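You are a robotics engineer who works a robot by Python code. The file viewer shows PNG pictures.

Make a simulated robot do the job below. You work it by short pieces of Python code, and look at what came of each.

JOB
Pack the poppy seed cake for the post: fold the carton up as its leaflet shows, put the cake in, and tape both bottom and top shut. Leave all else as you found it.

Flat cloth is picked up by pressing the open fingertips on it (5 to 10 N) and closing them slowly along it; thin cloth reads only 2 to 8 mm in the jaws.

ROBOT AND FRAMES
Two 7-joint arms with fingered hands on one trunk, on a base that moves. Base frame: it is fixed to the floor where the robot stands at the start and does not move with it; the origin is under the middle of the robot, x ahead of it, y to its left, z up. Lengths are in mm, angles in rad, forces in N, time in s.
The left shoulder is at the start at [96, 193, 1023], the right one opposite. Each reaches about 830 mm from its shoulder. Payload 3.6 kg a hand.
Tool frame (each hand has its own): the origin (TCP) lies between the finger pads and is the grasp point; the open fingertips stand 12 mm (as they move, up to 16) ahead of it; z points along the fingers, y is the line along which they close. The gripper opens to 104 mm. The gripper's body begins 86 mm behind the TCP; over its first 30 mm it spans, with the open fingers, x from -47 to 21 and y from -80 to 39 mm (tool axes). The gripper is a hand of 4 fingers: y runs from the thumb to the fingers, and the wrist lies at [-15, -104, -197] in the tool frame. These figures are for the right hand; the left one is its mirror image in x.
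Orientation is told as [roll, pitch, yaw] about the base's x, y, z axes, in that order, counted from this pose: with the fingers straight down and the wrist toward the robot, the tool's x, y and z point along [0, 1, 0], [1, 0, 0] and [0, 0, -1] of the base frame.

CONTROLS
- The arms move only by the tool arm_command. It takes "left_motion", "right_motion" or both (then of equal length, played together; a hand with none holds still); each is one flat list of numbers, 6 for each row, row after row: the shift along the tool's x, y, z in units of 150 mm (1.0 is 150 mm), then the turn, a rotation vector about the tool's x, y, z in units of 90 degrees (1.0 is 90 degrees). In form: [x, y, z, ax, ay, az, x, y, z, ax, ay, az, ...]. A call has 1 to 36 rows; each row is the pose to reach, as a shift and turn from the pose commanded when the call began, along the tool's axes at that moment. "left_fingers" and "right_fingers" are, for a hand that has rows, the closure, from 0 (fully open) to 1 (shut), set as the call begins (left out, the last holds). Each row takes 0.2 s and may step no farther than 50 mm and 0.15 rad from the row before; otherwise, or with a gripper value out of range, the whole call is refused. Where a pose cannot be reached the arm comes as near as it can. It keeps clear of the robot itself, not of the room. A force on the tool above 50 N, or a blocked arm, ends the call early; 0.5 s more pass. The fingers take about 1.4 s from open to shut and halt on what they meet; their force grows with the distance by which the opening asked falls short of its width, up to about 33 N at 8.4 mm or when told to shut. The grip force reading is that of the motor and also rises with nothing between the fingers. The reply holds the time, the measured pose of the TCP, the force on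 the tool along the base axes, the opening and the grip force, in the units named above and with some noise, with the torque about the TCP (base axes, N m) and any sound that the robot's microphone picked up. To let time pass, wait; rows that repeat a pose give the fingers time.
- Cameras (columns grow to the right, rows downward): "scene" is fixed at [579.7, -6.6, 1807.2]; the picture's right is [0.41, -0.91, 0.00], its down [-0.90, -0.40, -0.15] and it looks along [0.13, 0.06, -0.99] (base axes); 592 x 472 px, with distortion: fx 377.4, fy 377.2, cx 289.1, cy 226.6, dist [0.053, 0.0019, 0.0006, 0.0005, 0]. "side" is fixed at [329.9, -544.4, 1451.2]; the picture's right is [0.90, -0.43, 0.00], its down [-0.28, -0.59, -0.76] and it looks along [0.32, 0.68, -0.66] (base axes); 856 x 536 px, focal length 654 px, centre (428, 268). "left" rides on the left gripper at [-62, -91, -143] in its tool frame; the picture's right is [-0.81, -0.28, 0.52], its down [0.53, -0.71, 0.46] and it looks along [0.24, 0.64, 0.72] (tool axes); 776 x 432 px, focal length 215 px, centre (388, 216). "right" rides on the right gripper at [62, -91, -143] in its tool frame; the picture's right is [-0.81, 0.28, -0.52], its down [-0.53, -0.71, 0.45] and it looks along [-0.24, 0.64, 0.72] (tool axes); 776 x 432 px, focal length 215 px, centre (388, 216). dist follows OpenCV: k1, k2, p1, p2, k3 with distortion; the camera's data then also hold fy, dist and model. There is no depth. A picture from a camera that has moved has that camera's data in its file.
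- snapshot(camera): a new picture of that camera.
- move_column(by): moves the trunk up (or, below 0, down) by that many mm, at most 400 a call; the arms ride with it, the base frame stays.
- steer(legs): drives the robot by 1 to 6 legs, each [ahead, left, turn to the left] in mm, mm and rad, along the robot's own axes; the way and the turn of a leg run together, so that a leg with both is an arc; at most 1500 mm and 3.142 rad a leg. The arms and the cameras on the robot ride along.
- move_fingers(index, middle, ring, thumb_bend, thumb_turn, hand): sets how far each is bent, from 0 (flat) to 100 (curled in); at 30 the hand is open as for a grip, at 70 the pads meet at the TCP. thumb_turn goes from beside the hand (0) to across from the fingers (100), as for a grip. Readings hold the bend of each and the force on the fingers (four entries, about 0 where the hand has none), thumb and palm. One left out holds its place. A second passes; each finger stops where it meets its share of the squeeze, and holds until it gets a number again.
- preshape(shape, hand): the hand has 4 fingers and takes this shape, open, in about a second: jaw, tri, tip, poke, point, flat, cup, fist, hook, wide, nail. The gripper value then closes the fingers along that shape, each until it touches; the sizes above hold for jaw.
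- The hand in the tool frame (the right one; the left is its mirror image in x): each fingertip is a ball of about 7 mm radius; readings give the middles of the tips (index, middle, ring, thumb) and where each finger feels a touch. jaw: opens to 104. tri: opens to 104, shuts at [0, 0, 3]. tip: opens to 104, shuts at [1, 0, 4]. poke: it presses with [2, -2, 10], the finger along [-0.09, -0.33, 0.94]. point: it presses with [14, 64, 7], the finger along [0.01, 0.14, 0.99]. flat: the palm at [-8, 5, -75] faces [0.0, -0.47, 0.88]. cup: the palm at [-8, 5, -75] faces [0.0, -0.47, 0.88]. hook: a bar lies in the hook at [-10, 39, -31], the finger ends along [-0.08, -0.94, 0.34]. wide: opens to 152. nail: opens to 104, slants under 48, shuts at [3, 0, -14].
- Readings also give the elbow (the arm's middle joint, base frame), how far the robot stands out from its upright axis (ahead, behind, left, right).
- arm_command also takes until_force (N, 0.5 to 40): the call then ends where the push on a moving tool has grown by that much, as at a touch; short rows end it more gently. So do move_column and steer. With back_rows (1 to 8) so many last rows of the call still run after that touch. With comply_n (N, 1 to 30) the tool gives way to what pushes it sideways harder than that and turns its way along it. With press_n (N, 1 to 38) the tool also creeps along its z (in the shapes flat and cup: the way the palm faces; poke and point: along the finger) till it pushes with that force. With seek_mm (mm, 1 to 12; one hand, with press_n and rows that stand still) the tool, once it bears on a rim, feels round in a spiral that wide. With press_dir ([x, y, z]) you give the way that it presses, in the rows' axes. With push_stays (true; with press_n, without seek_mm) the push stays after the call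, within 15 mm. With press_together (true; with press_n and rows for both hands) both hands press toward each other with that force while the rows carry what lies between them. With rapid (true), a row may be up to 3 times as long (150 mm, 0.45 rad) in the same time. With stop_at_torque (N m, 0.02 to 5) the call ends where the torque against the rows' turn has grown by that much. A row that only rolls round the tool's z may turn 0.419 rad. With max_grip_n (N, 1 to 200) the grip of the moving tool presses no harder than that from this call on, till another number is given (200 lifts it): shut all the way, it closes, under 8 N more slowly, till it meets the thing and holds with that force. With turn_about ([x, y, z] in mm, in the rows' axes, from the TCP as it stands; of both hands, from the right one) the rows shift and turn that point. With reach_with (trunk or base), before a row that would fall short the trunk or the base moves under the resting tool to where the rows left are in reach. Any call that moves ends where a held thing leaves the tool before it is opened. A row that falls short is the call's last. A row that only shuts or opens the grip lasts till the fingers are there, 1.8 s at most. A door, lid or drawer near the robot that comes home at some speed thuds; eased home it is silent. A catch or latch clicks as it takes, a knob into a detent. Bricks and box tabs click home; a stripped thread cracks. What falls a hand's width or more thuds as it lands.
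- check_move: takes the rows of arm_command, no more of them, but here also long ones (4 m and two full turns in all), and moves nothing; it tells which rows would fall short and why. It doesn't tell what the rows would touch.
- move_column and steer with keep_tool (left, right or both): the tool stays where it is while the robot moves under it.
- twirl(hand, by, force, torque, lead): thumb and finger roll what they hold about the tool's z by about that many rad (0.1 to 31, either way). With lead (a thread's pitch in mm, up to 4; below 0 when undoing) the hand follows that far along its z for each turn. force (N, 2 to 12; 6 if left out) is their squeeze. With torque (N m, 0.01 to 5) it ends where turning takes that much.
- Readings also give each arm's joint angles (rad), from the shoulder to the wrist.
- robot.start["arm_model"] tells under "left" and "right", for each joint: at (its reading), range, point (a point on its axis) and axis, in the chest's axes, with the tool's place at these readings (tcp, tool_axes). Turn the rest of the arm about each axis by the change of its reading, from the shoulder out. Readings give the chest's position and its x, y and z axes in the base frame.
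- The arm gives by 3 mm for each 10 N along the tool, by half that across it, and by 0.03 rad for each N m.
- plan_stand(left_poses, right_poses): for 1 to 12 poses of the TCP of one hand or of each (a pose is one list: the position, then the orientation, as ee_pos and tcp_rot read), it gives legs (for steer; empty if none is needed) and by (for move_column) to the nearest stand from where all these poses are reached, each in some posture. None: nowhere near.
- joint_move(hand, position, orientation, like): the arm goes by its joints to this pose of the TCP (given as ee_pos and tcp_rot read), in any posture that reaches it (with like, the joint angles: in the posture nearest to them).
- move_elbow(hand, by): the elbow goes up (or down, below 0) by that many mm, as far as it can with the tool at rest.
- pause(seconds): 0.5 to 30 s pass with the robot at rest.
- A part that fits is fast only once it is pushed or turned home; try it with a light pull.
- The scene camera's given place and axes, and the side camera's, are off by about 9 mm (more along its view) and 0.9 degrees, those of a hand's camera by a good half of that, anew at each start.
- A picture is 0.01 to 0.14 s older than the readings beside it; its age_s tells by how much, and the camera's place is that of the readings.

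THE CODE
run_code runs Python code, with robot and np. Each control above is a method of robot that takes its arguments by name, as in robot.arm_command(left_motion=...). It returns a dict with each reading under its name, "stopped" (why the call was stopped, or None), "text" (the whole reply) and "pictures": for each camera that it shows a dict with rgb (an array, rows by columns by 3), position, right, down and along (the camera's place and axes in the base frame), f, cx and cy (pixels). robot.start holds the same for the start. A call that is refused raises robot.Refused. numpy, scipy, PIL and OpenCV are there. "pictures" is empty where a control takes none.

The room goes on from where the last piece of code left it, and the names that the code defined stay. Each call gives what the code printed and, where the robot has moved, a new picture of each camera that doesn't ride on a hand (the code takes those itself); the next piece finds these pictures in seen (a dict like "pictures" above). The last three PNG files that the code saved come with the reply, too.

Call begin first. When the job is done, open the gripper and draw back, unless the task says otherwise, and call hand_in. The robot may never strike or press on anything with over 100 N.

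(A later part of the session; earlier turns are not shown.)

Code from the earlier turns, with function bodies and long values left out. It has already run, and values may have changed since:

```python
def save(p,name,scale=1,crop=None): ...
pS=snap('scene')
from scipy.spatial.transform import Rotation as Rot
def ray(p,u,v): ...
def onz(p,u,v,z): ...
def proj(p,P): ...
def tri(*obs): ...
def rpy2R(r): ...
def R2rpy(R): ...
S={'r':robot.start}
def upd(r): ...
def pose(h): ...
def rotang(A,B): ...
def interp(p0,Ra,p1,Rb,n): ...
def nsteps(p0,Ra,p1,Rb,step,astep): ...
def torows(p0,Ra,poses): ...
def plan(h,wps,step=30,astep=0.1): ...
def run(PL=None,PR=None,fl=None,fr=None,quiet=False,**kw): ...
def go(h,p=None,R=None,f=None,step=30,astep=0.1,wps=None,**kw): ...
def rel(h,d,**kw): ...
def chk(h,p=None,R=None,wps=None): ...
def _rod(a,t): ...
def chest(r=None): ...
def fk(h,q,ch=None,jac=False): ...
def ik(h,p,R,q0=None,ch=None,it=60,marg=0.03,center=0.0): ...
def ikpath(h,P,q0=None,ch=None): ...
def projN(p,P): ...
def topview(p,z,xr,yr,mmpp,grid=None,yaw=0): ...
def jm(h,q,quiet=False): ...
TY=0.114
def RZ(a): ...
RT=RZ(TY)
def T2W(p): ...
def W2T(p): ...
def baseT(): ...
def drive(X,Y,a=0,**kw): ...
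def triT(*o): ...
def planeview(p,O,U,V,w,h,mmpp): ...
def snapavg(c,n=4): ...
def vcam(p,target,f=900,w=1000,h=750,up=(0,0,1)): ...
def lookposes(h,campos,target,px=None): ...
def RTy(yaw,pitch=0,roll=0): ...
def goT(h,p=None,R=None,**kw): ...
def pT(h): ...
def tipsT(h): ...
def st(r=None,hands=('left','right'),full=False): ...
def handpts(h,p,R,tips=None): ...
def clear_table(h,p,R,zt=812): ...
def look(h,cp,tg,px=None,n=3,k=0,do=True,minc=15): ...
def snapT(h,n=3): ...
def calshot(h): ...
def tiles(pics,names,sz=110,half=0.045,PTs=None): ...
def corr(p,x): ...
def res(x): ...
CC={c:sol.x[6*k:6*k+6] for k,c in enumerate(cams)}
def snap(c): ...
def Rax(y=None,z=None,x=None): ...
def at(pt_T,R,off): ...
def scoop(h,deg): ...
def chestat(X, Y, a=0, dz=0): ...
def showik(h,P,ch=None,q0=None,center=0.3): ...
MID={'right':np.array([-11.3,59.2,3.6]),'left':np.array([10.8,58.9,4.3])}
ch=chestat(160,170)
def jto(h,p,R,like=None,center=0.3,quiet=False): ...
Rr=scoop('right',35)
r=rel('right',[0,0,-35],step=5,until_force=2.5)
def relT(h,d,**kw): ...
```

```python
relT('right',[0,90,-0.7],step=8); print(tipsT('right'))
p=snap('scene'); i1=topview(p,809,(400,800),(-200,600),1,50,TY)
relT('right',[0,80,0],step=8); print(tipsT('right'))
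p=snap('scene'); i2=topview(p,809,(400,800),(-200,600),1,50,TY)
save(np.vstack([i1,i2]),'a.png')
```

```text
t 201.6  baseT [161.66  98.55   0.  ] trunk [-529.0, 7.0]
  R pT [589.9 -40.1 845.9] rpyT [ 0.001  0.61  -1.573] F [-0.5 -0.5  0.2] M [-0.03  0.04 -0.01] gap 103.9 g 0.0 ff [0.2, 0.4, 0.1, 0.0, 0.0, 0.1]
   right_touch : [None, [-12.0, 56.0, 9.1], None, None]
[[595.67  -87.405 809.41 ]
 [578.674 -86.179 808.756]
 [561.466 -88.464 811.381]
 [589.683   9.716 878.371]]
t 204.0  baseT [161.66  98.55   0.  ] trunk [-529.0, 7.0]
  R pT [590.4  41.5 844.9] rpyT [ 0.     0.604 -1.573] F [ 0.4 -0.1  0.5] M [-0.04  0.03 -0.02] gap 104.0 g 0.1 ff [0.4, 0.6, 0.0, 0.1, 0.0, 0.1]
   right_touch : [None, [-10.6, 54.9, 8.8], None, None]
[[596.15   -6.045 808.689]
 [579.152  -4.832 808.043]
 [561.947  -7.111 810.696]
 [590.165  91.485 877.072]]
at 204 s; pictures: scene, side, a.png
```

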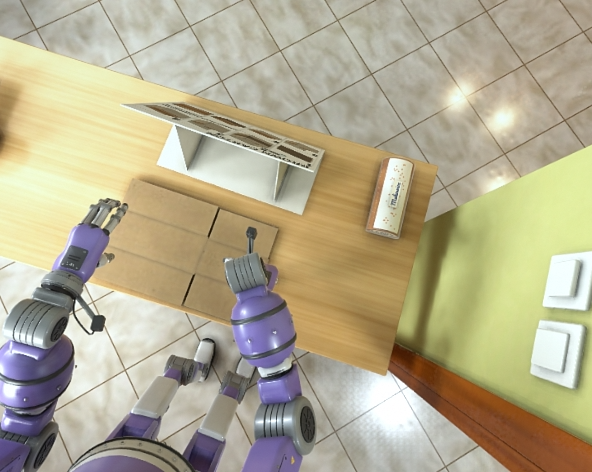

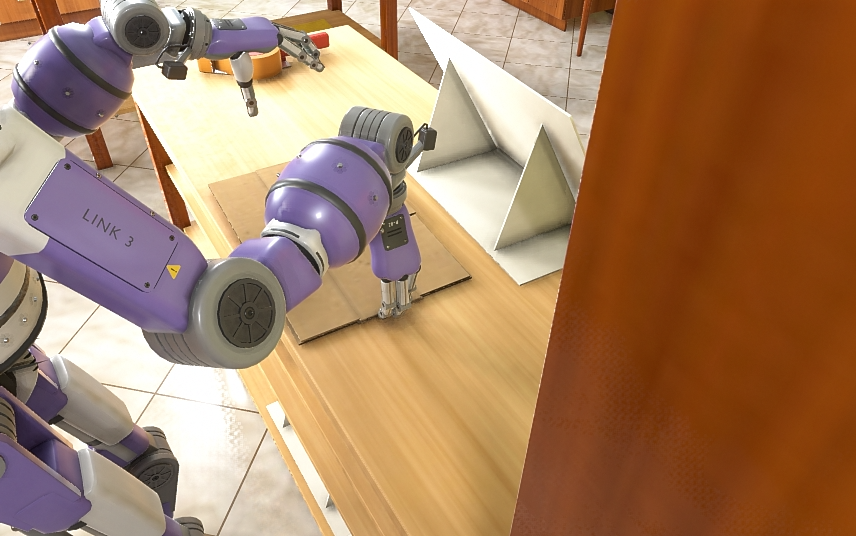

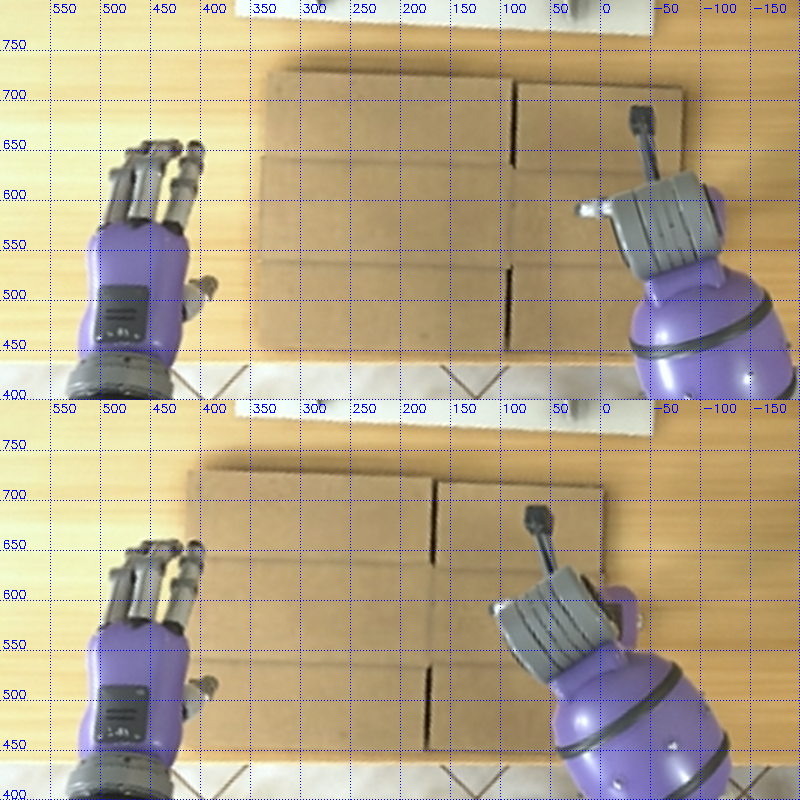

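```python
relT('right',[0,-4,6],quiet=True)
drive(170,190,0,keep_tool='right')
st()
Rl=scoop('left',35)
go('left',*at([590,450,950],Rl,MID['left']))
go('left',*at([592,445,830],Rl,MID['left']))
r=rel('left',[0,0,-30],step=5,until_force=2.5); print(tipsT('left'))
rel('left',[0,0,0.7],quiet=True); print(tipsT('left'))
r=rel('right',[0,0,-12],step=3,until_force=2.5); print(tipsT('right'))
rel('right',[0,0,0.5],quiet=True); print(tipsT('right'))
st(full=True)
```

```text
drive None [169.545 191.154   0.003]
t 207.4  baseT [169.54 191.15   0.  ] trunk [-530.0, 7.0]
  L pT [ 587.2  399.  1008. ] rpyT [ 0.131 -0.449 -0.069] F [-0.5 -0.6  0.3] M [-0.01 -0.03  0.01] gap 103.4 g 0.0 ff [0.0, 0.0, 0.1, 0.0, 0.0, 0.1]
  R pT [590.5  34.9 851.7] rpyT [ 0.001  0.607 -1.575] F [0.1 1.2 0.1] M [-0.   -0.01  0.02] gap 104.0 g 0.1 ff [0.0, 0.0, 0.0, 0.0, 0.0, 0.0]
t 214.1  baseT [169.56 191.25   0.  ] trunk [-530.0, 7.0]
  L pT [601.8 401.8 986.7] rpyT [0.    0.609 1.57 ] F [0.1 0.4 0.9] M [-0.02 -0.01 -0.03] gap 103.4 g 0.0 ff [0.0, 0.0, 0.0, 0.0, 0.0, 0.0]
t 215.4  baseT [169.54 191.15   0.  ] trunk [-530.0, 7.0]
  L pT [603.3 402.5 868.8] rpyT [-0.     0.607  1.565] F [-0.2  0.3 -0.4] M [-0.03 -0.05 -0.01] gap 103.4 g 0.0 ff [0.0, 0.1, 0.0, 0.1, 0.1, 0.0]
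t 217.2 STOP: stopped in row 6 (left hand): the force on the tool changed by as much as was asked; the commanded pose now lies on the row's line, as far along as th baseT [169.54 191.15   0.  ] trunk [-529.0, 7.0]
  L pT [604.1 401.3 845.1] rpyT [-0.003  0.605  1.568] F [-0.2  0.   1.1] M [ 0.03  0.02 -0.05] gap 103.8 g 0.1 ff [0.1, 0.6, 0.0, 0.0, 0.1, 0.0]
   left_touch : [None, [7.5, 62.5, 12.1], None, None]
[[610.708 448.192 809.395]
 [593.411 447.301 808.037]
 [576.608 450.86  810.653]
 [603.437 351.619 876.65 ]]
[[608.247 448.675 809.295]
 [590.95  447.784 807.937]
 [574.147 451.343 810.553]
 [600.976 352.102 876.55 ]]
t 219.1 STOP: stopped in row 4 (right hand): the force on the tool changed by as much as was asked; the commanded pose now lies on the row's line, as far along as t baseT [169.56 191.25   0.  ] trunk [-529.0, 7.0]
  R pT [591.   35.7 844.1] rpyT [ 0.001  0.607 -1.575] F [0.2 0.5 0.3] M [-0.05 -0.01  0.  ] gap 104.0 g 0.0 ff [0.1, 0.5, 0.0, 0.1, 0.1, 0.0]
   left_touch : [None, [6.9, 61.8, 12.5], None, None]
   right_touch : [None, [-6.3, 62.6, 11.9], None, None]
[[596.701 -11.762 807.752]
 [579.707 -10.504 807.094]
 [562.494 -12.746 809.727]
 [590.909  85.578 876.421]]
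[[596.8   -11.774 807.852]
 [579.807 -10.515 807.194]
 [562.594 -12.758 809.827]
 [591.008  85.566 876.521]]
t 219.3  baseT [169.54 191.15   0.  ] trunk [-529.0, 7.0]
  L pT [601.5 401.7 845.1] rpyT [-0.001  0.606  1.569] F [ 0.4 -0.1  1.5] M [0.06 0.   0.02] gap 103.8 g 0.1 ff [0.0, 0.7, 0.0, 0.1, 0.0, 0.0]
     q [0.979, 0.782, -1.246, 1.503, 1.038, -1.346, 2.274] elbowT [ 359.  587. 1150.] tips [[-6.5, 58.9, 2.7], [10.8, 58.9, 4.3], [27.6, 60.3, 0.1], [0.5, -58.8, 2.3]] [30.0, 30.0, 30.0, 30.0, 97.0]
  R pT [591.1  35.7 844.2] rpyT [ 0.001  0.607 -1.575] F [ 0.2 -0.9  0.8] M [-0.04  0.01  0.02] gap 104.0 g 0.0 ff [0.1, 0.5, 0.1, 0.0, 0.0, 0.0]
     q [0.552, 0.414, -0.529, 1.567, 0.515, -1.737, 2.054] elbowT [ 315. -113. 1048.] tips [[5.9, 59.7, 2.8], [-11.1, 59.1, 4.0], [-28.3, 59.5, 0.5], [-0.3, -59.4, 1.9]] [30.0, 30.0, 30.0, 30.0, 97.0]
   left_touch : [None, [6.8, 61.9, 12.6], None, None]
   right_touch : [None, [-6.6, 62.1, 11.9], None, None]
at 219 s; pictures: scene, side
```

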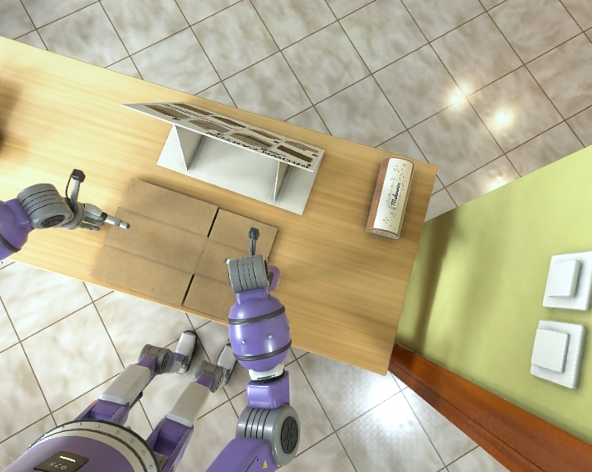

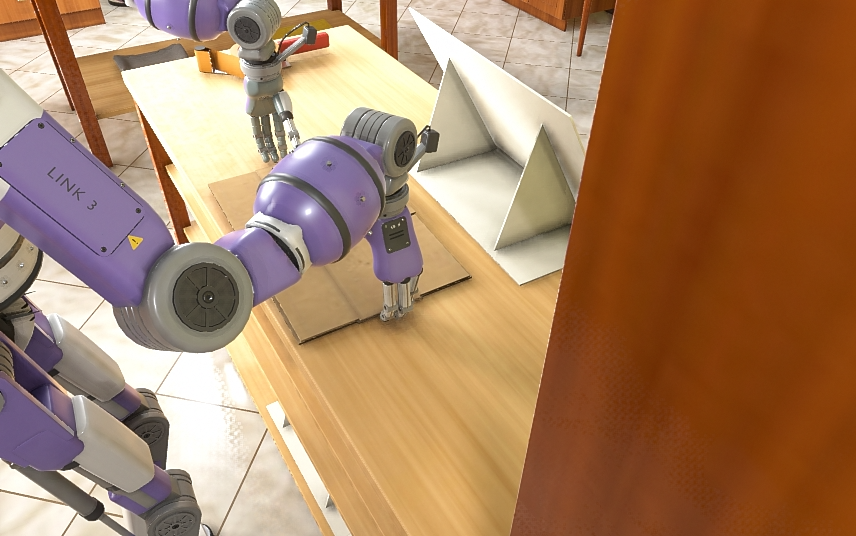

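```python
def ps(t=0.5,hands=('left','right'),full=False):
    r=upd(robot.pause(seconds=t)); st(r,hands,full); return r
r=relT('left',[0,-40,0.3],step=3,until_force=4,quiet=True); print(r['stopped'])
ps(); print(tipsT('left')); print(tipsT('right'))
a=snap('left'); b=snap('right'); save(np.vstack([a['rgb'],b['rgb']]),'a.png',1.5)
```

```text
stopped in row 14 (left hand): the force on the tool changed by as much as was asked; the commanded pose now lies on the row's line, as far along as the tool got
t 223.2  baseT [169.56 191.25   0.  ] trunk [-529.0, 7.0]
  L pT [602.4 368.8 846.1] rpyT [-0.004  0.599  1.568] F [ 0.5  2.6 -0.2] M [ 0.07 -0.01 -0.02] gap 101.2 g 0.1 ff [0.5, 2.2, 0.0, 0.1, 0.0, 0.0]
  R pT [590.8  34.1 846.3] rpyT [ 0.001  0.6   -1.579] F [-0.4 -2.8  0.2] M [-0.12  0.03  0.01] gap 103.7 g 0.0 ff [1.2, 1.6, 0.1, 0.0, 0.1, 0.0]
   left_touch : [[-6.0, 53.6, 5.9], [11.6, 54.5, 7.2], None, None]
   right_touch : [[5.4, 56.8, 7.7], [-10.7, 56.1, 8.1], None, None]
[[608.101 415.285 810.853]
 [591.706 415.    809.304]
 [574.997 418.29  812.458]
 [601.729 318.914 877.351]]
[[596.327 -13.627 810.285]
 [579.541 -12.029 809.567]
 [562.117 -14.461 812.268]
 [590.928  84.213 878.271]]
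at 223 s; pictures: scene, side, a.png
```

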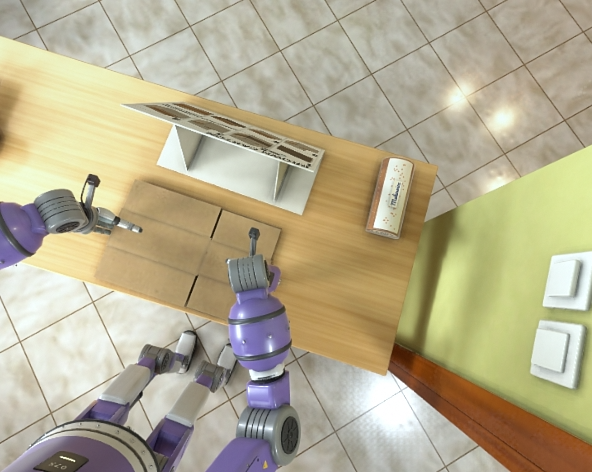

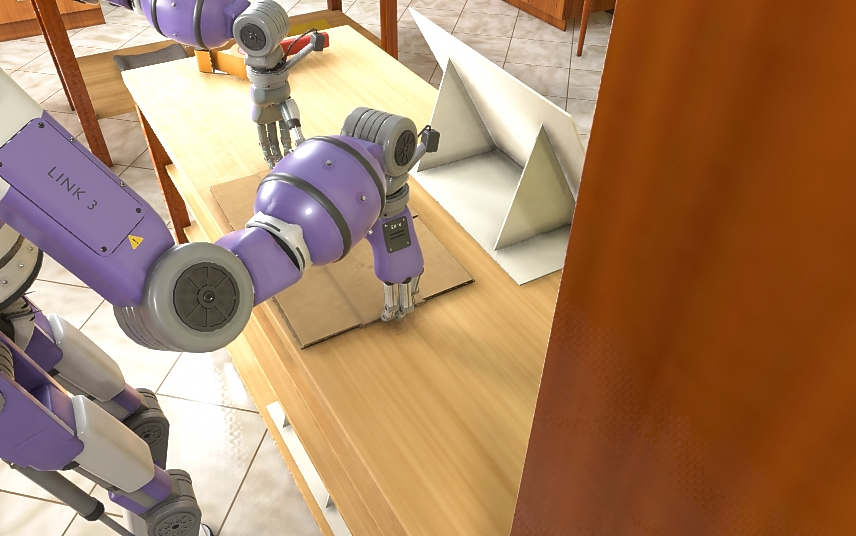

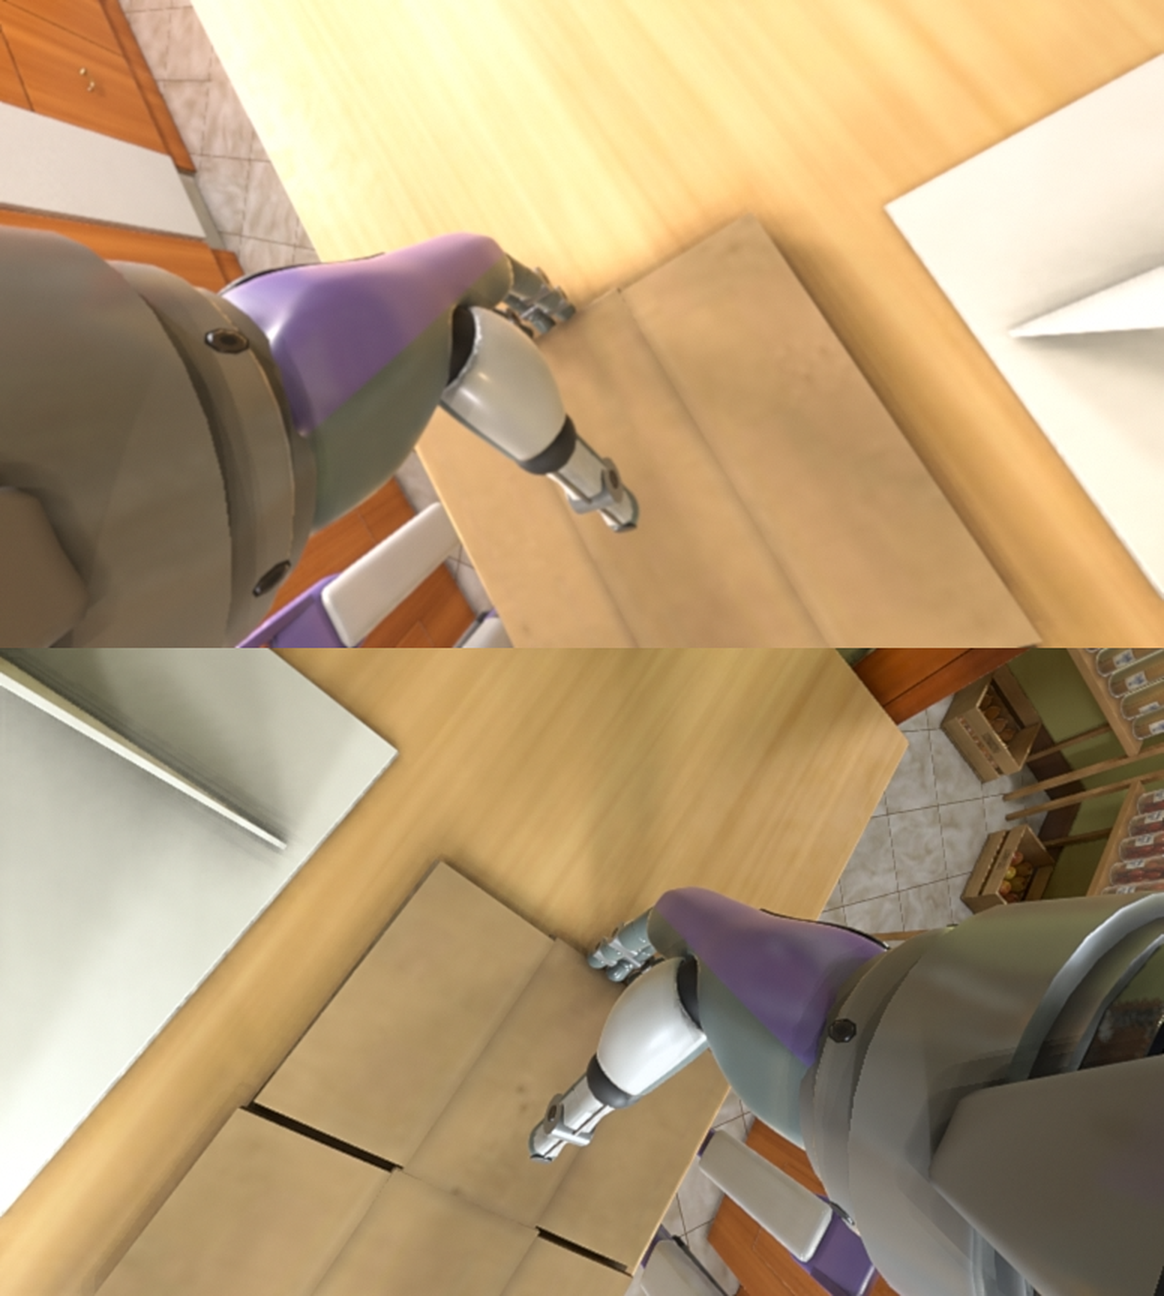

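```python
def views(name='a.png',tg=(590,200,850),which=('left','right'),sc=1.0):
    ims=[snap(h)['rgb'] for h in which]; save(np.hstack(ims),name,sc)
relT('left',[0,-2,0],step=1,quiet=True); ps()
relT('left',[0,-3,25],step=3,quiet=True); ps(); print(tipsT('left')); print(tipsT('right'))
views()
d=snap('side'); save(d,'b.png',3,(170,120,500,370))
```

```text
t 224.6  baseT [169.54 191.15   0.  ] trunk [-529.0, 7.0]
  L pT [602.5 370.  845. ] rpyT [-0.001  0.596  1.57 ] F [ 0.8  5.7 -0.3] M [ 0.18 -0.04  0.03] gap 101.1 g 0.1 ff [5.4, 0.5, 0.0, 0.1, 0.0, 0.0]
  R pT [591.6  32.  846.2] rpyT [ 0.     0.59  -1.576] F [-0.2 -4.6  2. ] M [-0.32  0.03  0.03] gap 103.8 g 0.1 ff [1.8, 3.5, 0.0, 0.0, 0.0, 0.0]
   left_touch : [[-5.6, 50.3, 7.2], [10.6, 52.0, 8.4], None, None]
   right_touch : [[6.1, 58.1, 8.3], [-10.7, 57.6, 7.4], None, None]
t 227.4  baseT [169.54 191.15   0.  ] trunk [-529.0, 7.0]
  L pT [602.7 366.6 870. ] rpyT [-0.002  0.592  1.57 ] F [ 0.2  6.3 -0.4] M [0.2  0.01 0.02] gap 100.9 g 0.0 ff [6.5, 0.1, 0.0, 0.0, 0.0, 0.0]
  R pT [592.2  30.4 846. ] rpyT [ 0.002  0.586 -1.577] F [ 0.2 -6.3  3.2] M [-0.43  0.05  0.01] gap 100.2 g 0.0 ff [4.1, 3.7, 0.0, 0.1, 0.0, 0.0]
   left_touch : [[-6.5, 51.2, 6.2], None, None, None]
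   right_touch : [[8.8, 58.5, 10.3], [-10.7, 57.9, 9.2], None, None]
[[608.759 408.588 836.366]
 [591.661 413.51  833.988]
 [575.256 416.345 836.751]
 [602.979 316.241 902.07 ]]
[[597.954 -11.474 813.061]
 [580.73  -15.29  811.016]
 [563.602 -18.656 812.631]
 [592.531  82.165 877.459]]
at 227 s; pictures: scene, side, a.png, b.png
```

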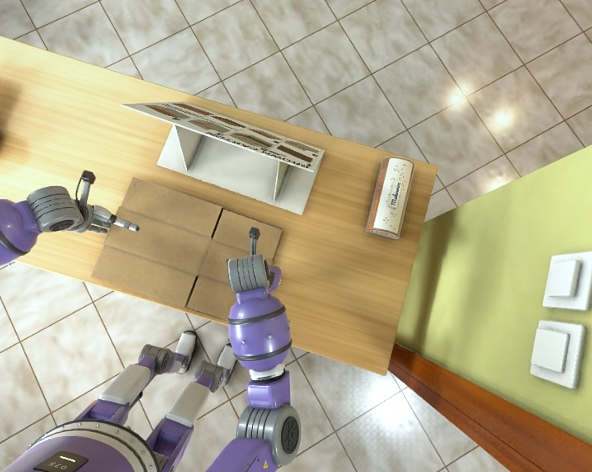

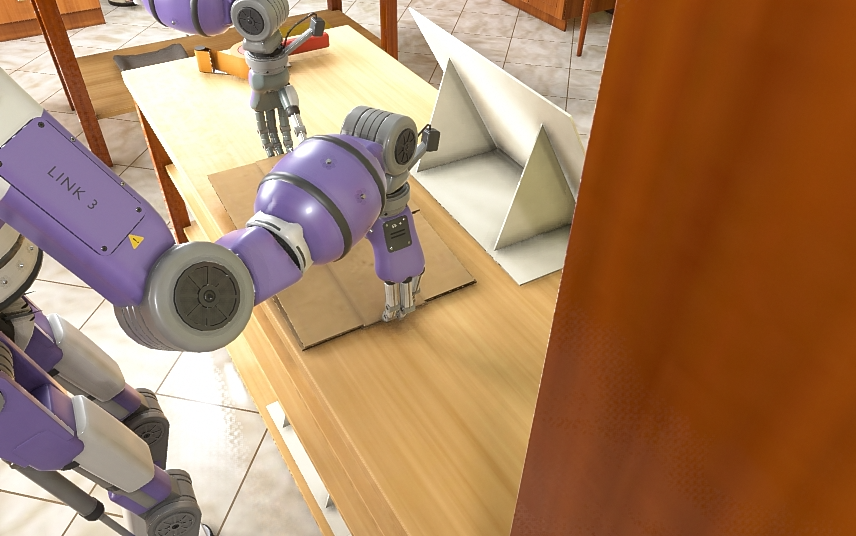

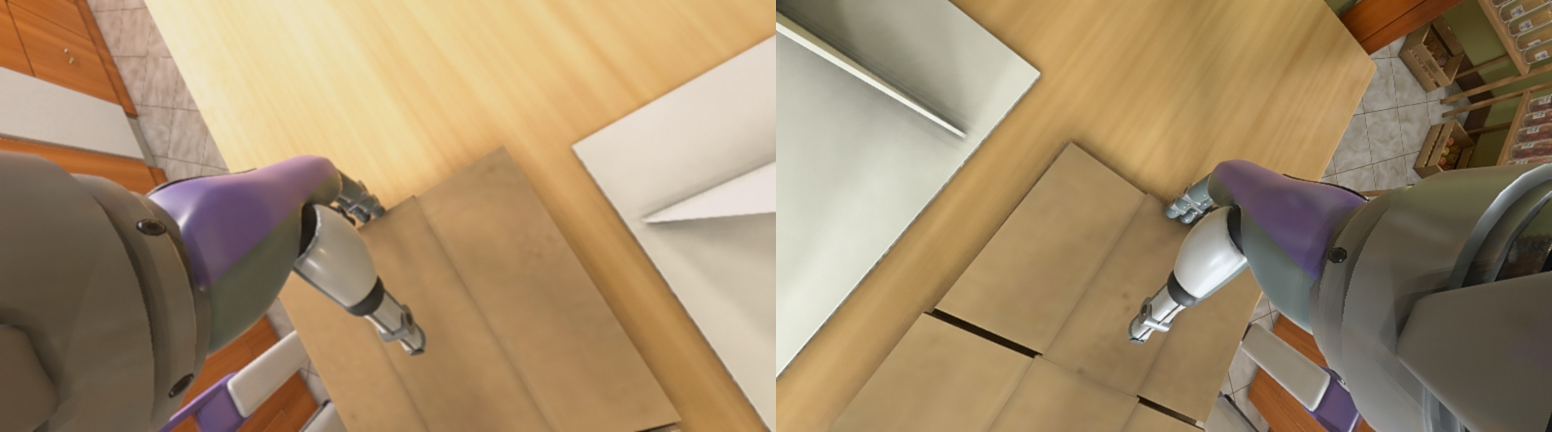

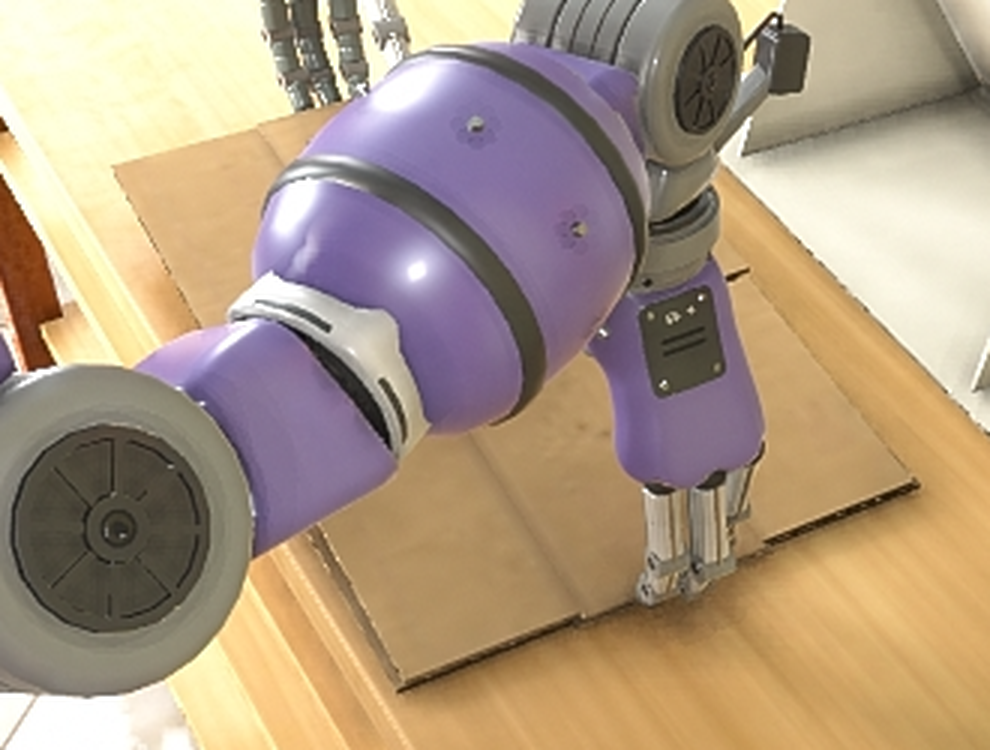

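```python
b=snap('right'); s_=snap('scene'); d=snap('side'); a=snap('left')
print(triT((b,153,312),(s_,222,208),(d,170+749/3,120+271/3)))
print('left far corner',triT((a,503,147),(s_,133.5,177)))
print('near left',triT((d,170+113/3,120+165/3),(s_,91.5,276)))
save(s_,'a.png',5,(70,160,300,340))
print(S['r']['left_fingertips'],S['r']['left_bend'],S['r']['right_fingertips'],S['r']['right_bend'])
```

```text
(array([719.1, 152.3, 826.2]), [0.5, 0.8, 1.1])
left far corner (array([728.1, 393.4, 843.8]), [0.8, 0.8])
near left (array([457.7, 404.4, 838.7]), [0.6, 0.6])
[[-6.0, 53.6, 4.5], [11.1, 59.0, 3.7], [27.5, 59.8, -0.2], [-0.3, -59.7, 1.5]] [34.0, 30.0, 30.0, 30.0, 97.0] [[6.0, 53.1, 4.3], [-11.2, 57.5, 3.8], [-28.3, 59.5, 0.5], [0.0, -60.5, 2.4]] [34.0, 31.0, 30.0, 30.0, 97.0]
at 227 s; pictures: a.png
```

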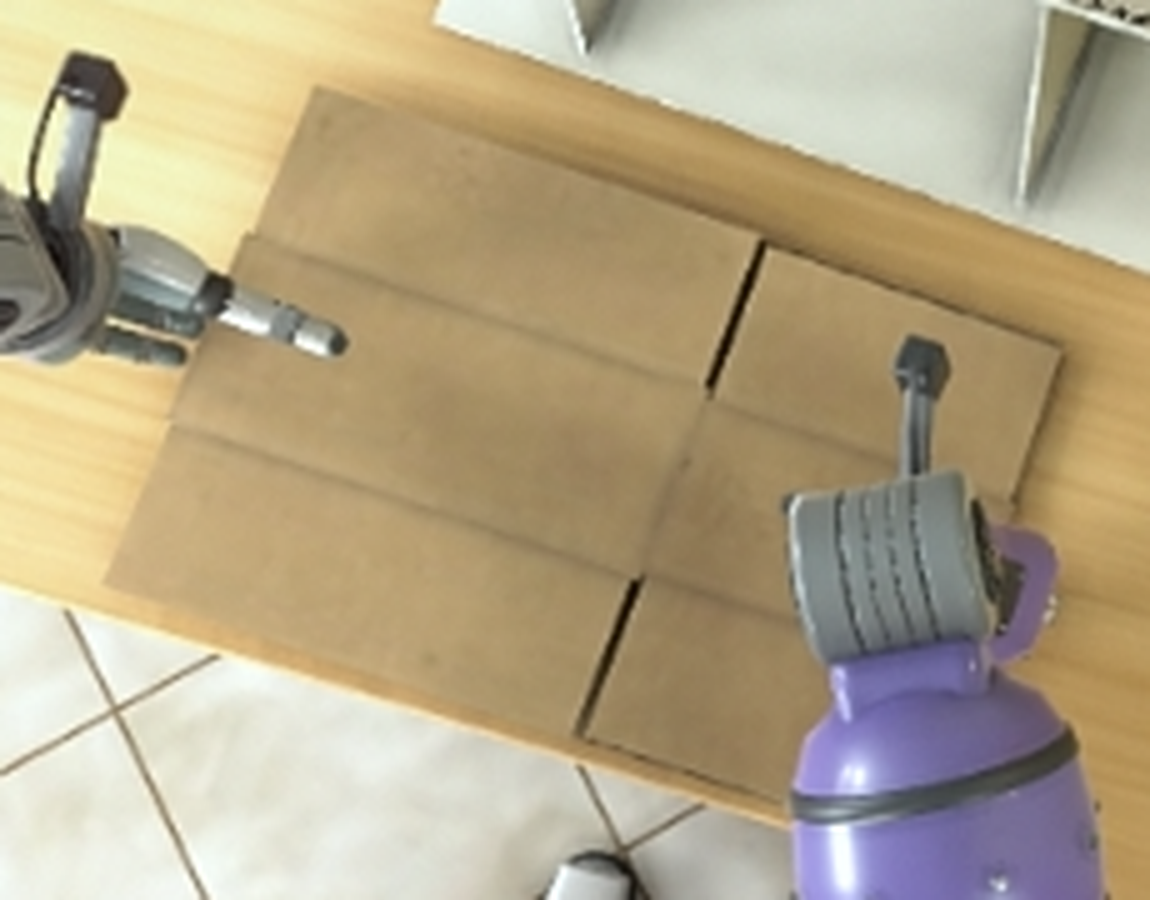

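```python
relT('right',[0,0,-3],step=1,quiet=True); ps()
for i in range(3):
    relT('left',[0,-2.5,3],step=1.5,quiet=True); r=ps()
    print(r['left_bend'],r['right_bend'],tipsT('left')[:2].round().tolist(),tipsT('right')[:2].round().tolist())
    if abs(W2T(r['left_mean force'])[1])>16: break
views()
```

```text
t 229.0  baseT [169.56 191.25   0.  ] trunk [-529.0, 7.0]
  L pT [602.4 367.  869.9] rpyT [-0.002  0.592  1.572] F [ 0.3  6.5 -0.2] M [ 0.2  -0.01  0.02] gap 100.5 g 0.0 ff [6.3, 0.1, 0.1, 0.0, 0.0, 0.1]
  R pT [591.5  29.1 846.3] rpyT [ 0.002  0.58  -1.576] F [ 0.5 -7.1  8.4] M [-0.65  0.09 -0.02] gap 101.1 g 0.1 ff [5.6, 6.9, 0.0, 0.0, 0.1, 0.0]
   left_touch : [[-5.8, 50.4, 7.5], None, None, None]
   right_touch : [[8.8, 57.1, 10.3], [-11.4, 56.7, 9.9], None, None]
t 230.7  baseT [169.54 191.15   0.  ] trunk [-529.0, 7.0]
  L pT [602.4 365.7 872.9] rpyT [-0.003  0.593  1.57 ] F [-0.2  7.6  0.1] M [0.23 0.01 0.06] gap 100.6 g 0.1 ff [7.6, 0.2, 0.0, 0.1, 0.0, 0.1]
  R pT [591.4  28.3 844.2] rpyT [ 0.006  0.581 -1.578] F [ 0.2 -7.3  7.8] M [-0.61 -0.01 -0.04] gap 100.7 g 0.1 ff [13.4, 1.1, 0.0, 0.0, 0.0, 0.0]
   left_touch : [[-5.2, 52.2, 6.7], None, None, None]
   right_touch : [[6.6, 54.9, 10.5], [-11.4, 55.9, 9.5], None, None]
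[34.0, 30.0, 30.0, 30.0, 97.0] [35.0, 30.0, 30.0, 30.0, 97.0] [[608.0, 410.0, 840.0], [591.0, 413.0, 837.0]] [[597.0, -14.0, 812.0], [580.0, -19.0, 809.0]]
t 232.2  baseT [169.54 191.15   0.  ] trunk [-529.0, 7.0]
  L pT [603.  362.5 876.3] rpyT [-0.005  0.592  1.571] F [ 0.5  7.6 -0. ] M [0.25 0.03 0.05] gap 102.3 g 0.1 ff [7.0, 1.0, 0.1, 0.0, 0.1, 0.1]
  R pT [591.5  28.3 844.2] rpyT [ 0.007  0.579 -1.577] F [-0.3 -8.5  7.5] M [-0.63 -0.02 -0.05] gap 101.5 g 0.0 ff [12.1, 1.7, 0.0, 0.0, 0.0, 0.1]
   left_touch : [[-6.2, 52.9, 5.4], [12.3, 56.0, 8.5], None, None]
   right_touch : [[7.8, 54.6, 10.3], [-11.0, 55.2, 8.1], None, None]
[32.0, 30.0, 30.0, 30.0, 97.0] [35.0, 30.0, 30.0, 30.0, 97.0] [[609.0, 406.0, 841.0], [592.0, 409.0, 840.0]] [[597.0, -13.0, 812.0], [580.0, -19.0, 809.0]]
t 233.8  baseT [169.54 191.15   0.  ] trunk [-529.0, 7.0]
  L pT [601.9 361.7 879.3] rpyT [-0.005  0.588  1.57 ] F [0.7 8.8 1.1] M [ 0.31 -0.04  0.01] gap 101.4 g 0.1 ff [7.5, 1.5, 0.0, 0.0, 0.1, 0.0]
  R pT [591.5  28.3 844.1] rpyT [ 0.006  0.578 -1.577] F [-0.2 -8.1  7.3] M [-0.59  0.02 -0.07] gap 101.1 g 0.1 ff [11.2, 1.8, 0.0, 0.1, 0.0, 0.0]
   left_touch : [[-5.0, 53.4, 4.9], [11.3, 54.5, 8.4], None, None]
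   right_touch : [[7.5, 55.1, 9.4], [-10.8, 55.9, 9.3], None, None]
[33.0, 30.0, 30.0, 30.0, 97.0] [35.0, 30.0, 30.0, 30.0, 97.0] [[608.0, 407.0, 845.0], [591.0, 408.0, 843.0]] [[597.0, -13.0, 813.0], [580.0, -19.0, 809.0]]
at 234 s; pictures: scene, side, a.png
```

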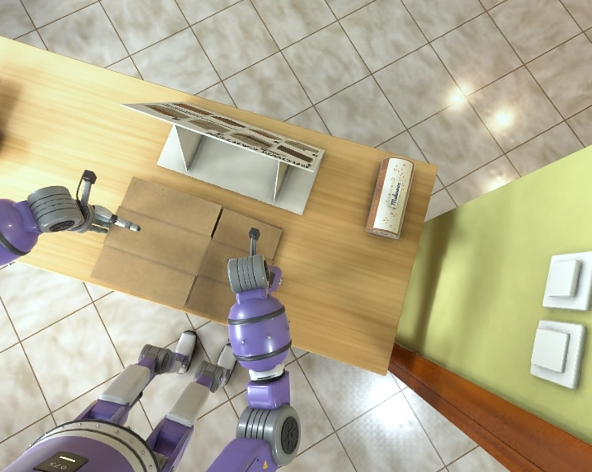

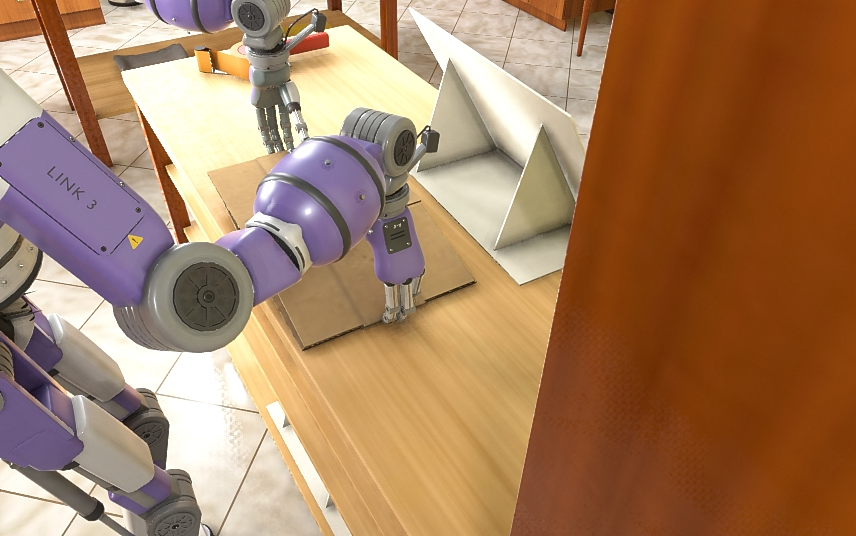

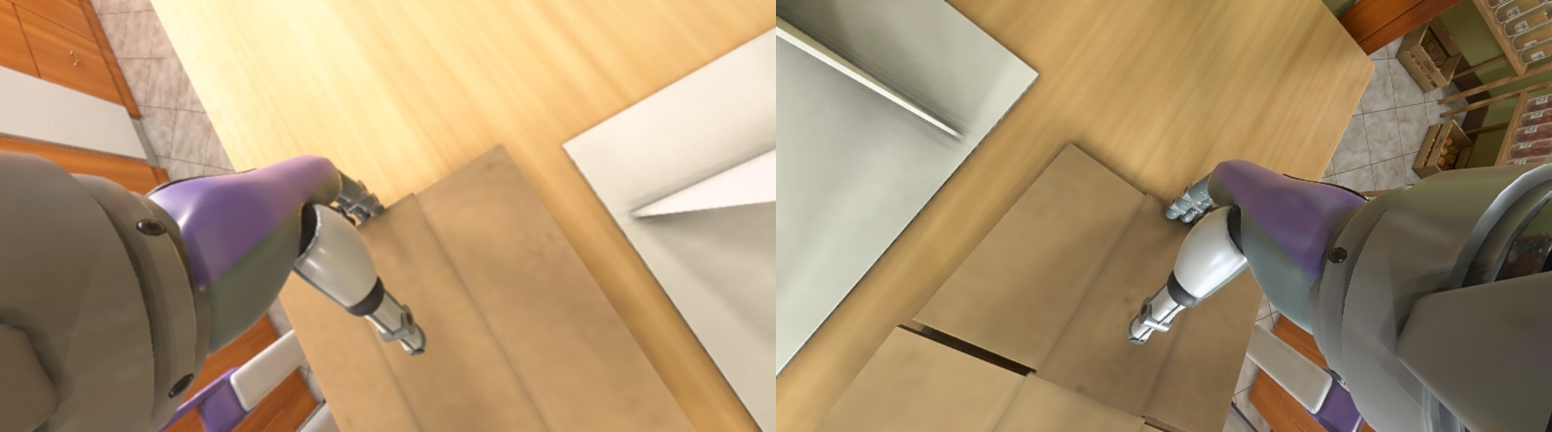

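```python
def midT(h): 
    p,R=pose(h); return W2T(p+R@MID[h])
def go2(wl,wr,step=15,astep=0.06,**kw):
    PLs=[];PRs=[]; pl,Rl_=pose('left'); pr,Rr_=pose('right')
    for (p1,R1),(p2,R2) in zip(wl,wr):
        n=max(nsteps(pl,Rl_,p1,R1,step,astep),nsteps(pr,Rr_,p2,R2,step,astep))
        PLs+=interp(pl,Rl_,p1,R1,n); PRs+=interp(pr,Rr_,p2,R2,n); pl,Rl_,pr,Rr_=p1,R1,p2,R2
    return run(PLs,PRs,**kw)
l0=midT('left'); r0=midT('right'); print(l0,r0)
Cc=np.array([238,801.5]); rad=np.hypot(*(l0[1:]-Cc)); a0=np.degrees(np.arctan2(l0[2]-Cc[1],l0[1]-Cc[0])); print(rad,a0)
wl=[];wr=[]
for t in np.linspace(0,1,6)[1:]:
    a=np.radians(a0+(32-a0)*t); rr_=rad+1.0*t
    wl.append(at([l0[0],Cc[0]+rr_*np.cos(a),Cc[1]+rr_*np.sin(a)],scoop('left',33.7+18*t),MID['left']))
    wr.append(at(r0+np.array([0,0,3*min(1,2*t)]),scoop('right',33.1+17*t),MID['right']))
go2(wl,wr,step=8,astep=0.04,quiet=True); r=ps()
print(r['left_bend'],r['right_bend'],tipsT('left')[:3].round().tolist(),tipsT('right')[:3].round().tolist())
views()
```

```text
[591.208 408.275 843.006] [579.886 -19.205 808.684]
175.26090055196732 13.699027851405306
t 236.8  baseT [169.54 191.15   0.  ] trunk [-529.0, 7.0]
  L pT [602.4 353.4 943.9] rpyT [0.002 0.906 1.573] F [0.1 6.3 2.5] M [ 0.31 -0.06 -0.02] gap 101.1 g 0.1 ff [6.3, 0.4, 0.1, 0.0, 0.0, 0.0]
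  R pT [590.7  16.5 858. ] rpyT [-0.002  0.884 -1.568] F [ 0.  -7.2 -0.7] M [-0.31  0.02  0.  ] gap 101.3 g 0.1 ff [8.3, 2.0, 0.1, 0.0, 0.0, 0.0]
   left_touch : [[-6.0, 52.2, 7.9], [11.3, 54.3, 8.7], None, None]
   right_touch : [[7.6, 55.3, 10.4], [-11.5, 57.1, 9.1], None, None]
[35.0, 30.0, 30.0, 30.0, 97.0] [35.0, 31.0, 30.0, 30.0, 97.0] [[608.0, 382.0, 901.0], [591.0, 386.0, 895.0], [575.0, 390.0, 897.0]] [[596.0, -12.0, 815.0], [578.0, -17.0, 811.0], [563.0, -21.0, 812.0]]
at 237 s; pictures: scene, side, a.png
```

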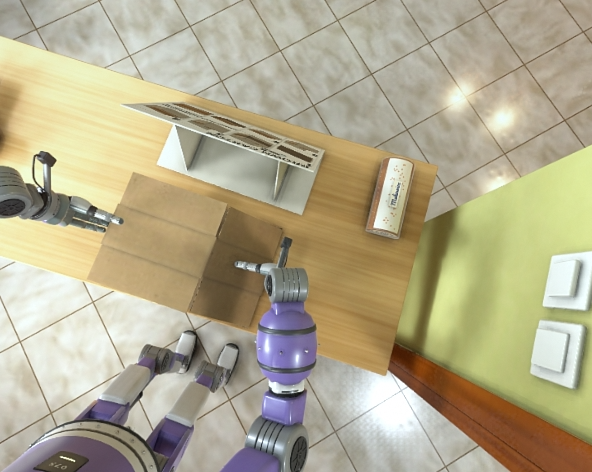

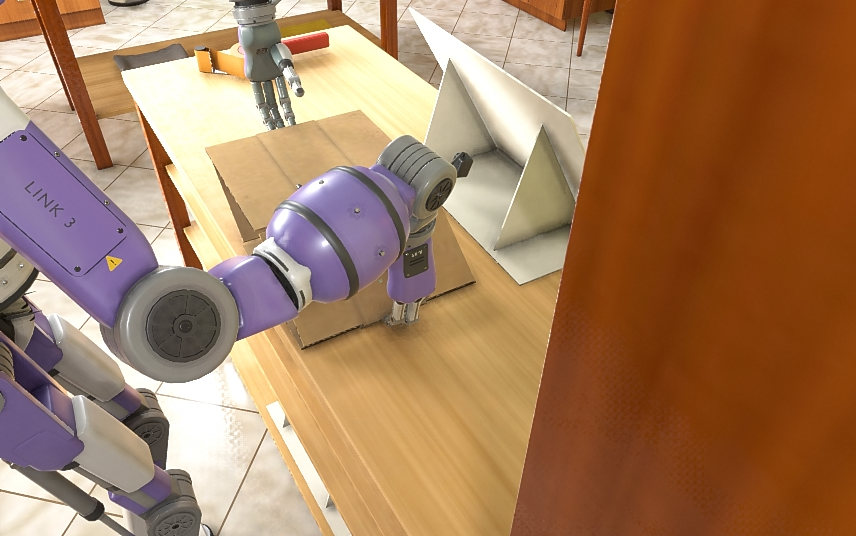

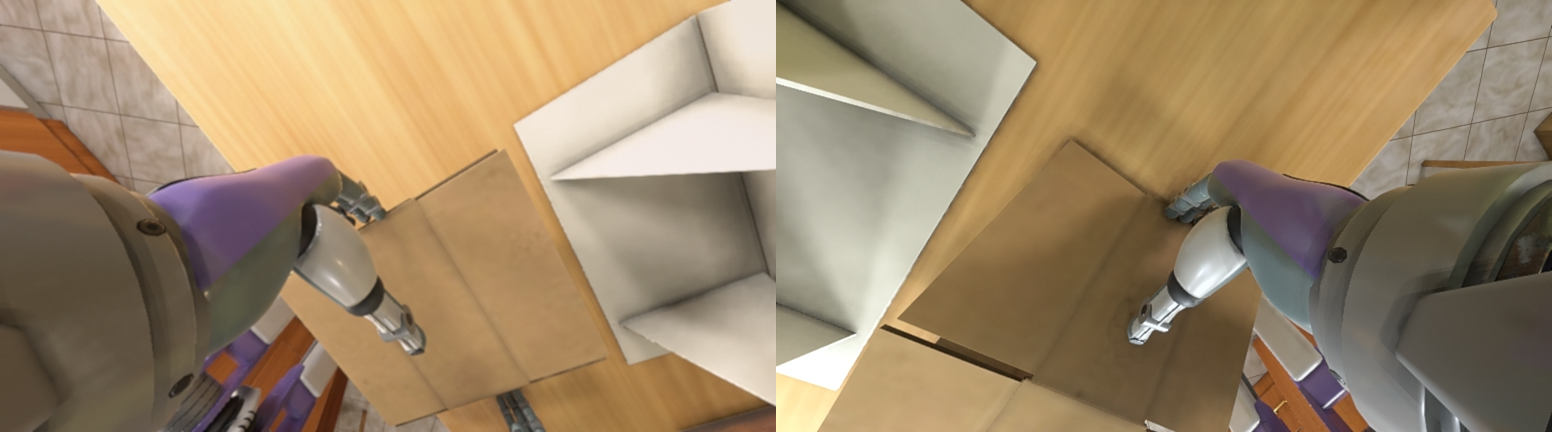

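```python
def ltip(al,rho,n):
    a=np.radians(al); return [591,Cc[0]+rho*np.cos(a)-n*np.sin(a),Cc[1]+rho*np.sin(a)+n*np.cos(a)]
r0=midT('right'); print(midT('left'),r0)
wl=[at(ltip(al,rho,n),scoop('left',d),MID['left']) for al,rho,n,d in ((39,178,-1,56),(46,177,-4,60),(53,174,-7,62),(59,169,-9,62),(65,163,-9,62))]
wr=[at([579,y,z],scoop('right',d),MID['right']) for y,z,d in ((-18,811,56),(-18,812,62),(-17,813,67),(-17,815,72),(-16,817,76))]
go2(wl,wr,step=8,astep=0.04,quiet=True); r=ps()
print(r['left_bend'],r['right_bend'],tipsT('left').round().tolist(),tipsT('right').round().tolist())
views()
```

```text
[591.526 386.312 894.904] [579.503 -18.29  809.953]
t 240.8  baseT [169.56 191.25   0.  ] trunk [-529.0, 7.0]
  L pT [ 601.1  292.1 1007.7] rpyT [-0.017  1.082  1.555] F [-1.9  8.1 16.1] M [ 0.61 -0.02  0.09] gap 100.5 g 0.0 ff [19.1, 0.0, 0.0, 0.0, 0.1, 0.0]
  R pT [589.7  -5.  873.3] rpyT [-0.012  1.329 -1.587] F [-0.6 -7.3 -0.8] M [-0.41  0.01 -0.05] gap 100.7 g 0.0 ff [7.8, 0.1, 0.0, 0.0, 0.1, 0.1]
   left_touch : [[-5.3, 45.7, 10.2], None, None, None]
   right_touch : [[8.4, 55.0, 10.9], None, None, None]
[40.0, 30.0, 30.0, 33.0, 97.0] [34.0, 30.0, 30.0, 30.0, 97.0] [[607.0, 308.0, 965.0], [590.0, 316.0, 954.0], [574.0, 320.0, 955.0], [602.0, 263.0, 1059.0]] [[596.0, -14.0, 821.0], [579.0, -16.0, 815.0], [561.0, -19.0, 815.0], [590.0, 12.0, 931.0]]
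at 241 s; pictures: scene, side, a.png
```

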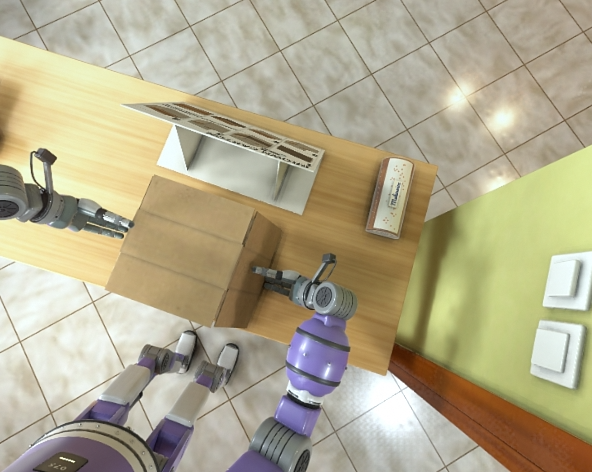

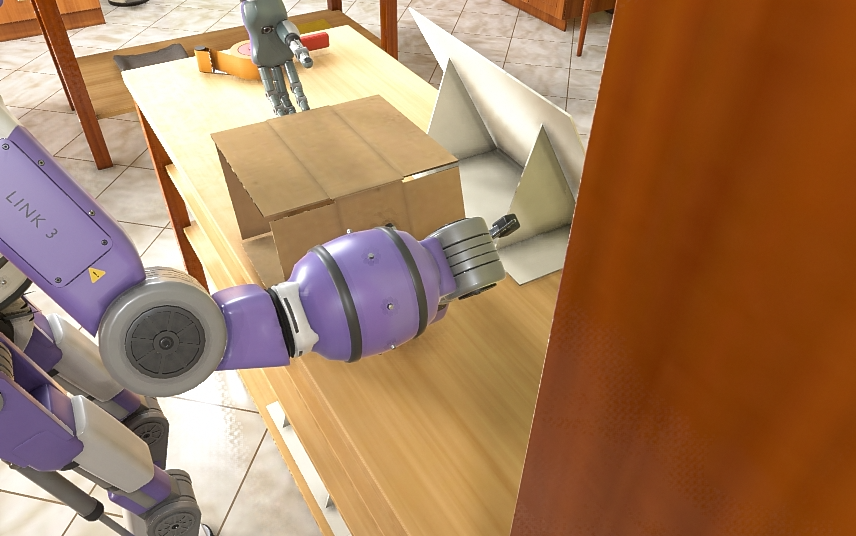

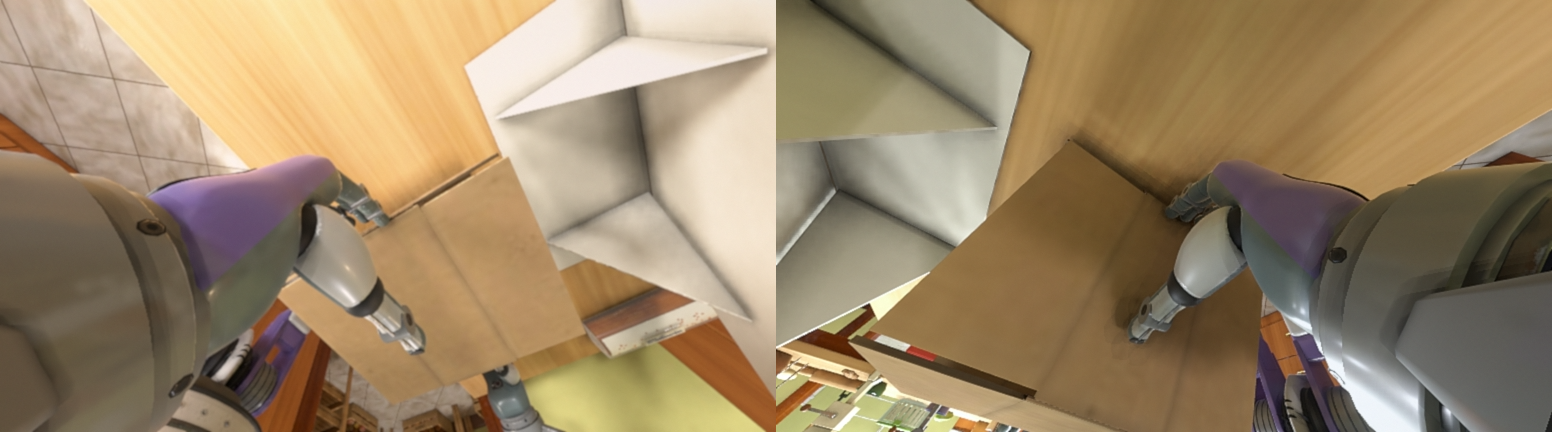

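```python
relT('left',[0,3.5,7],step=2,quiet=True); r=ps()
r=upd(robot.move_fingers(hand='right',thumb_bend=0)); st(r,['right'],True)
print(r['left_bend'],r['right_bend'],tipsT('left').round().tolist(),tipsT('right').round().tolist())
```

```text
t 242.4  baseT [169.54 191.15   0.  ] trunk [-529.0, 7.0]
  L pT [ 600.8  293.1 1007.5] rpyT [0.003 1.095 1.564] F [ 0.2  0.9 -0.1] M [ 0.05  0.01 -0.04] gap 101.2 g 0.1 ff [0.1, 1.1, 0.1, 0.0, 0.0, 0.1]
  R pT [589.8  -0.2 875.3] rpyT [-0.003  1.341 -1.574] F [ 0.5 -1.8  1.2] M [-0.08 -0.02  0.04] gap 103.1 g 0.0 ff [0.0, 2.3, 0.1, 0.1, 0.1, 0.0]
   left_touch : [None, [11.2, 54.8, 8.6], None, None]
   right_touch : [None, [-6.7, 61.8, 11.3], None, None]
t 243.3  baseT [169.54 191.15   0.  ] trunk [-529.0, 7.0]
  R pT [589.7  -0.2 875.2] rpyT [-0.005  1.341 -1.574] F [ 0.7 -2.   1.7] M [-0.13 -0.02  0.04] gap 121.0 g 0.8 ff [0.0, 2.2, 0.0, 0.0, 0.0, 0.0]
     q [0.461, 0.476, -0.106, 1.26, 1.18, -1.593, 1.524] elbowT [ 289. -142. 1049.] tips [[6.3, 56.6, 3.6], [-11.1, 59.0, 4.0], [-28.3, 59.5, 0.5], [-2.3, -78.0, -6.8]] [31.0, 30.0, 30.0, 1.0, 96.0]
   left_touch : [None, [11.6, 53.4, 7.9], None, None]
   right_touch : [None, [-7.4, 61.2, 12.0], None, None]
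[32.0, 30.0, 30.0, 30.0, 97.0] [31.0, 30.0, 30.0, 1.0, 96.0] [[607.0, 318.0, 955.0], [590.0, 316.0, 953.0], [574.0, 321.0, 954.0], [601.0, 264.0, 1059.0]] [[596.0, -10.0, 819.0], [579.0, -10.0, 817.0], [561.0, -13.0, 817.0], [587.0, 11.0, 953.0]]
at 243 s; pictures: scene, side
```

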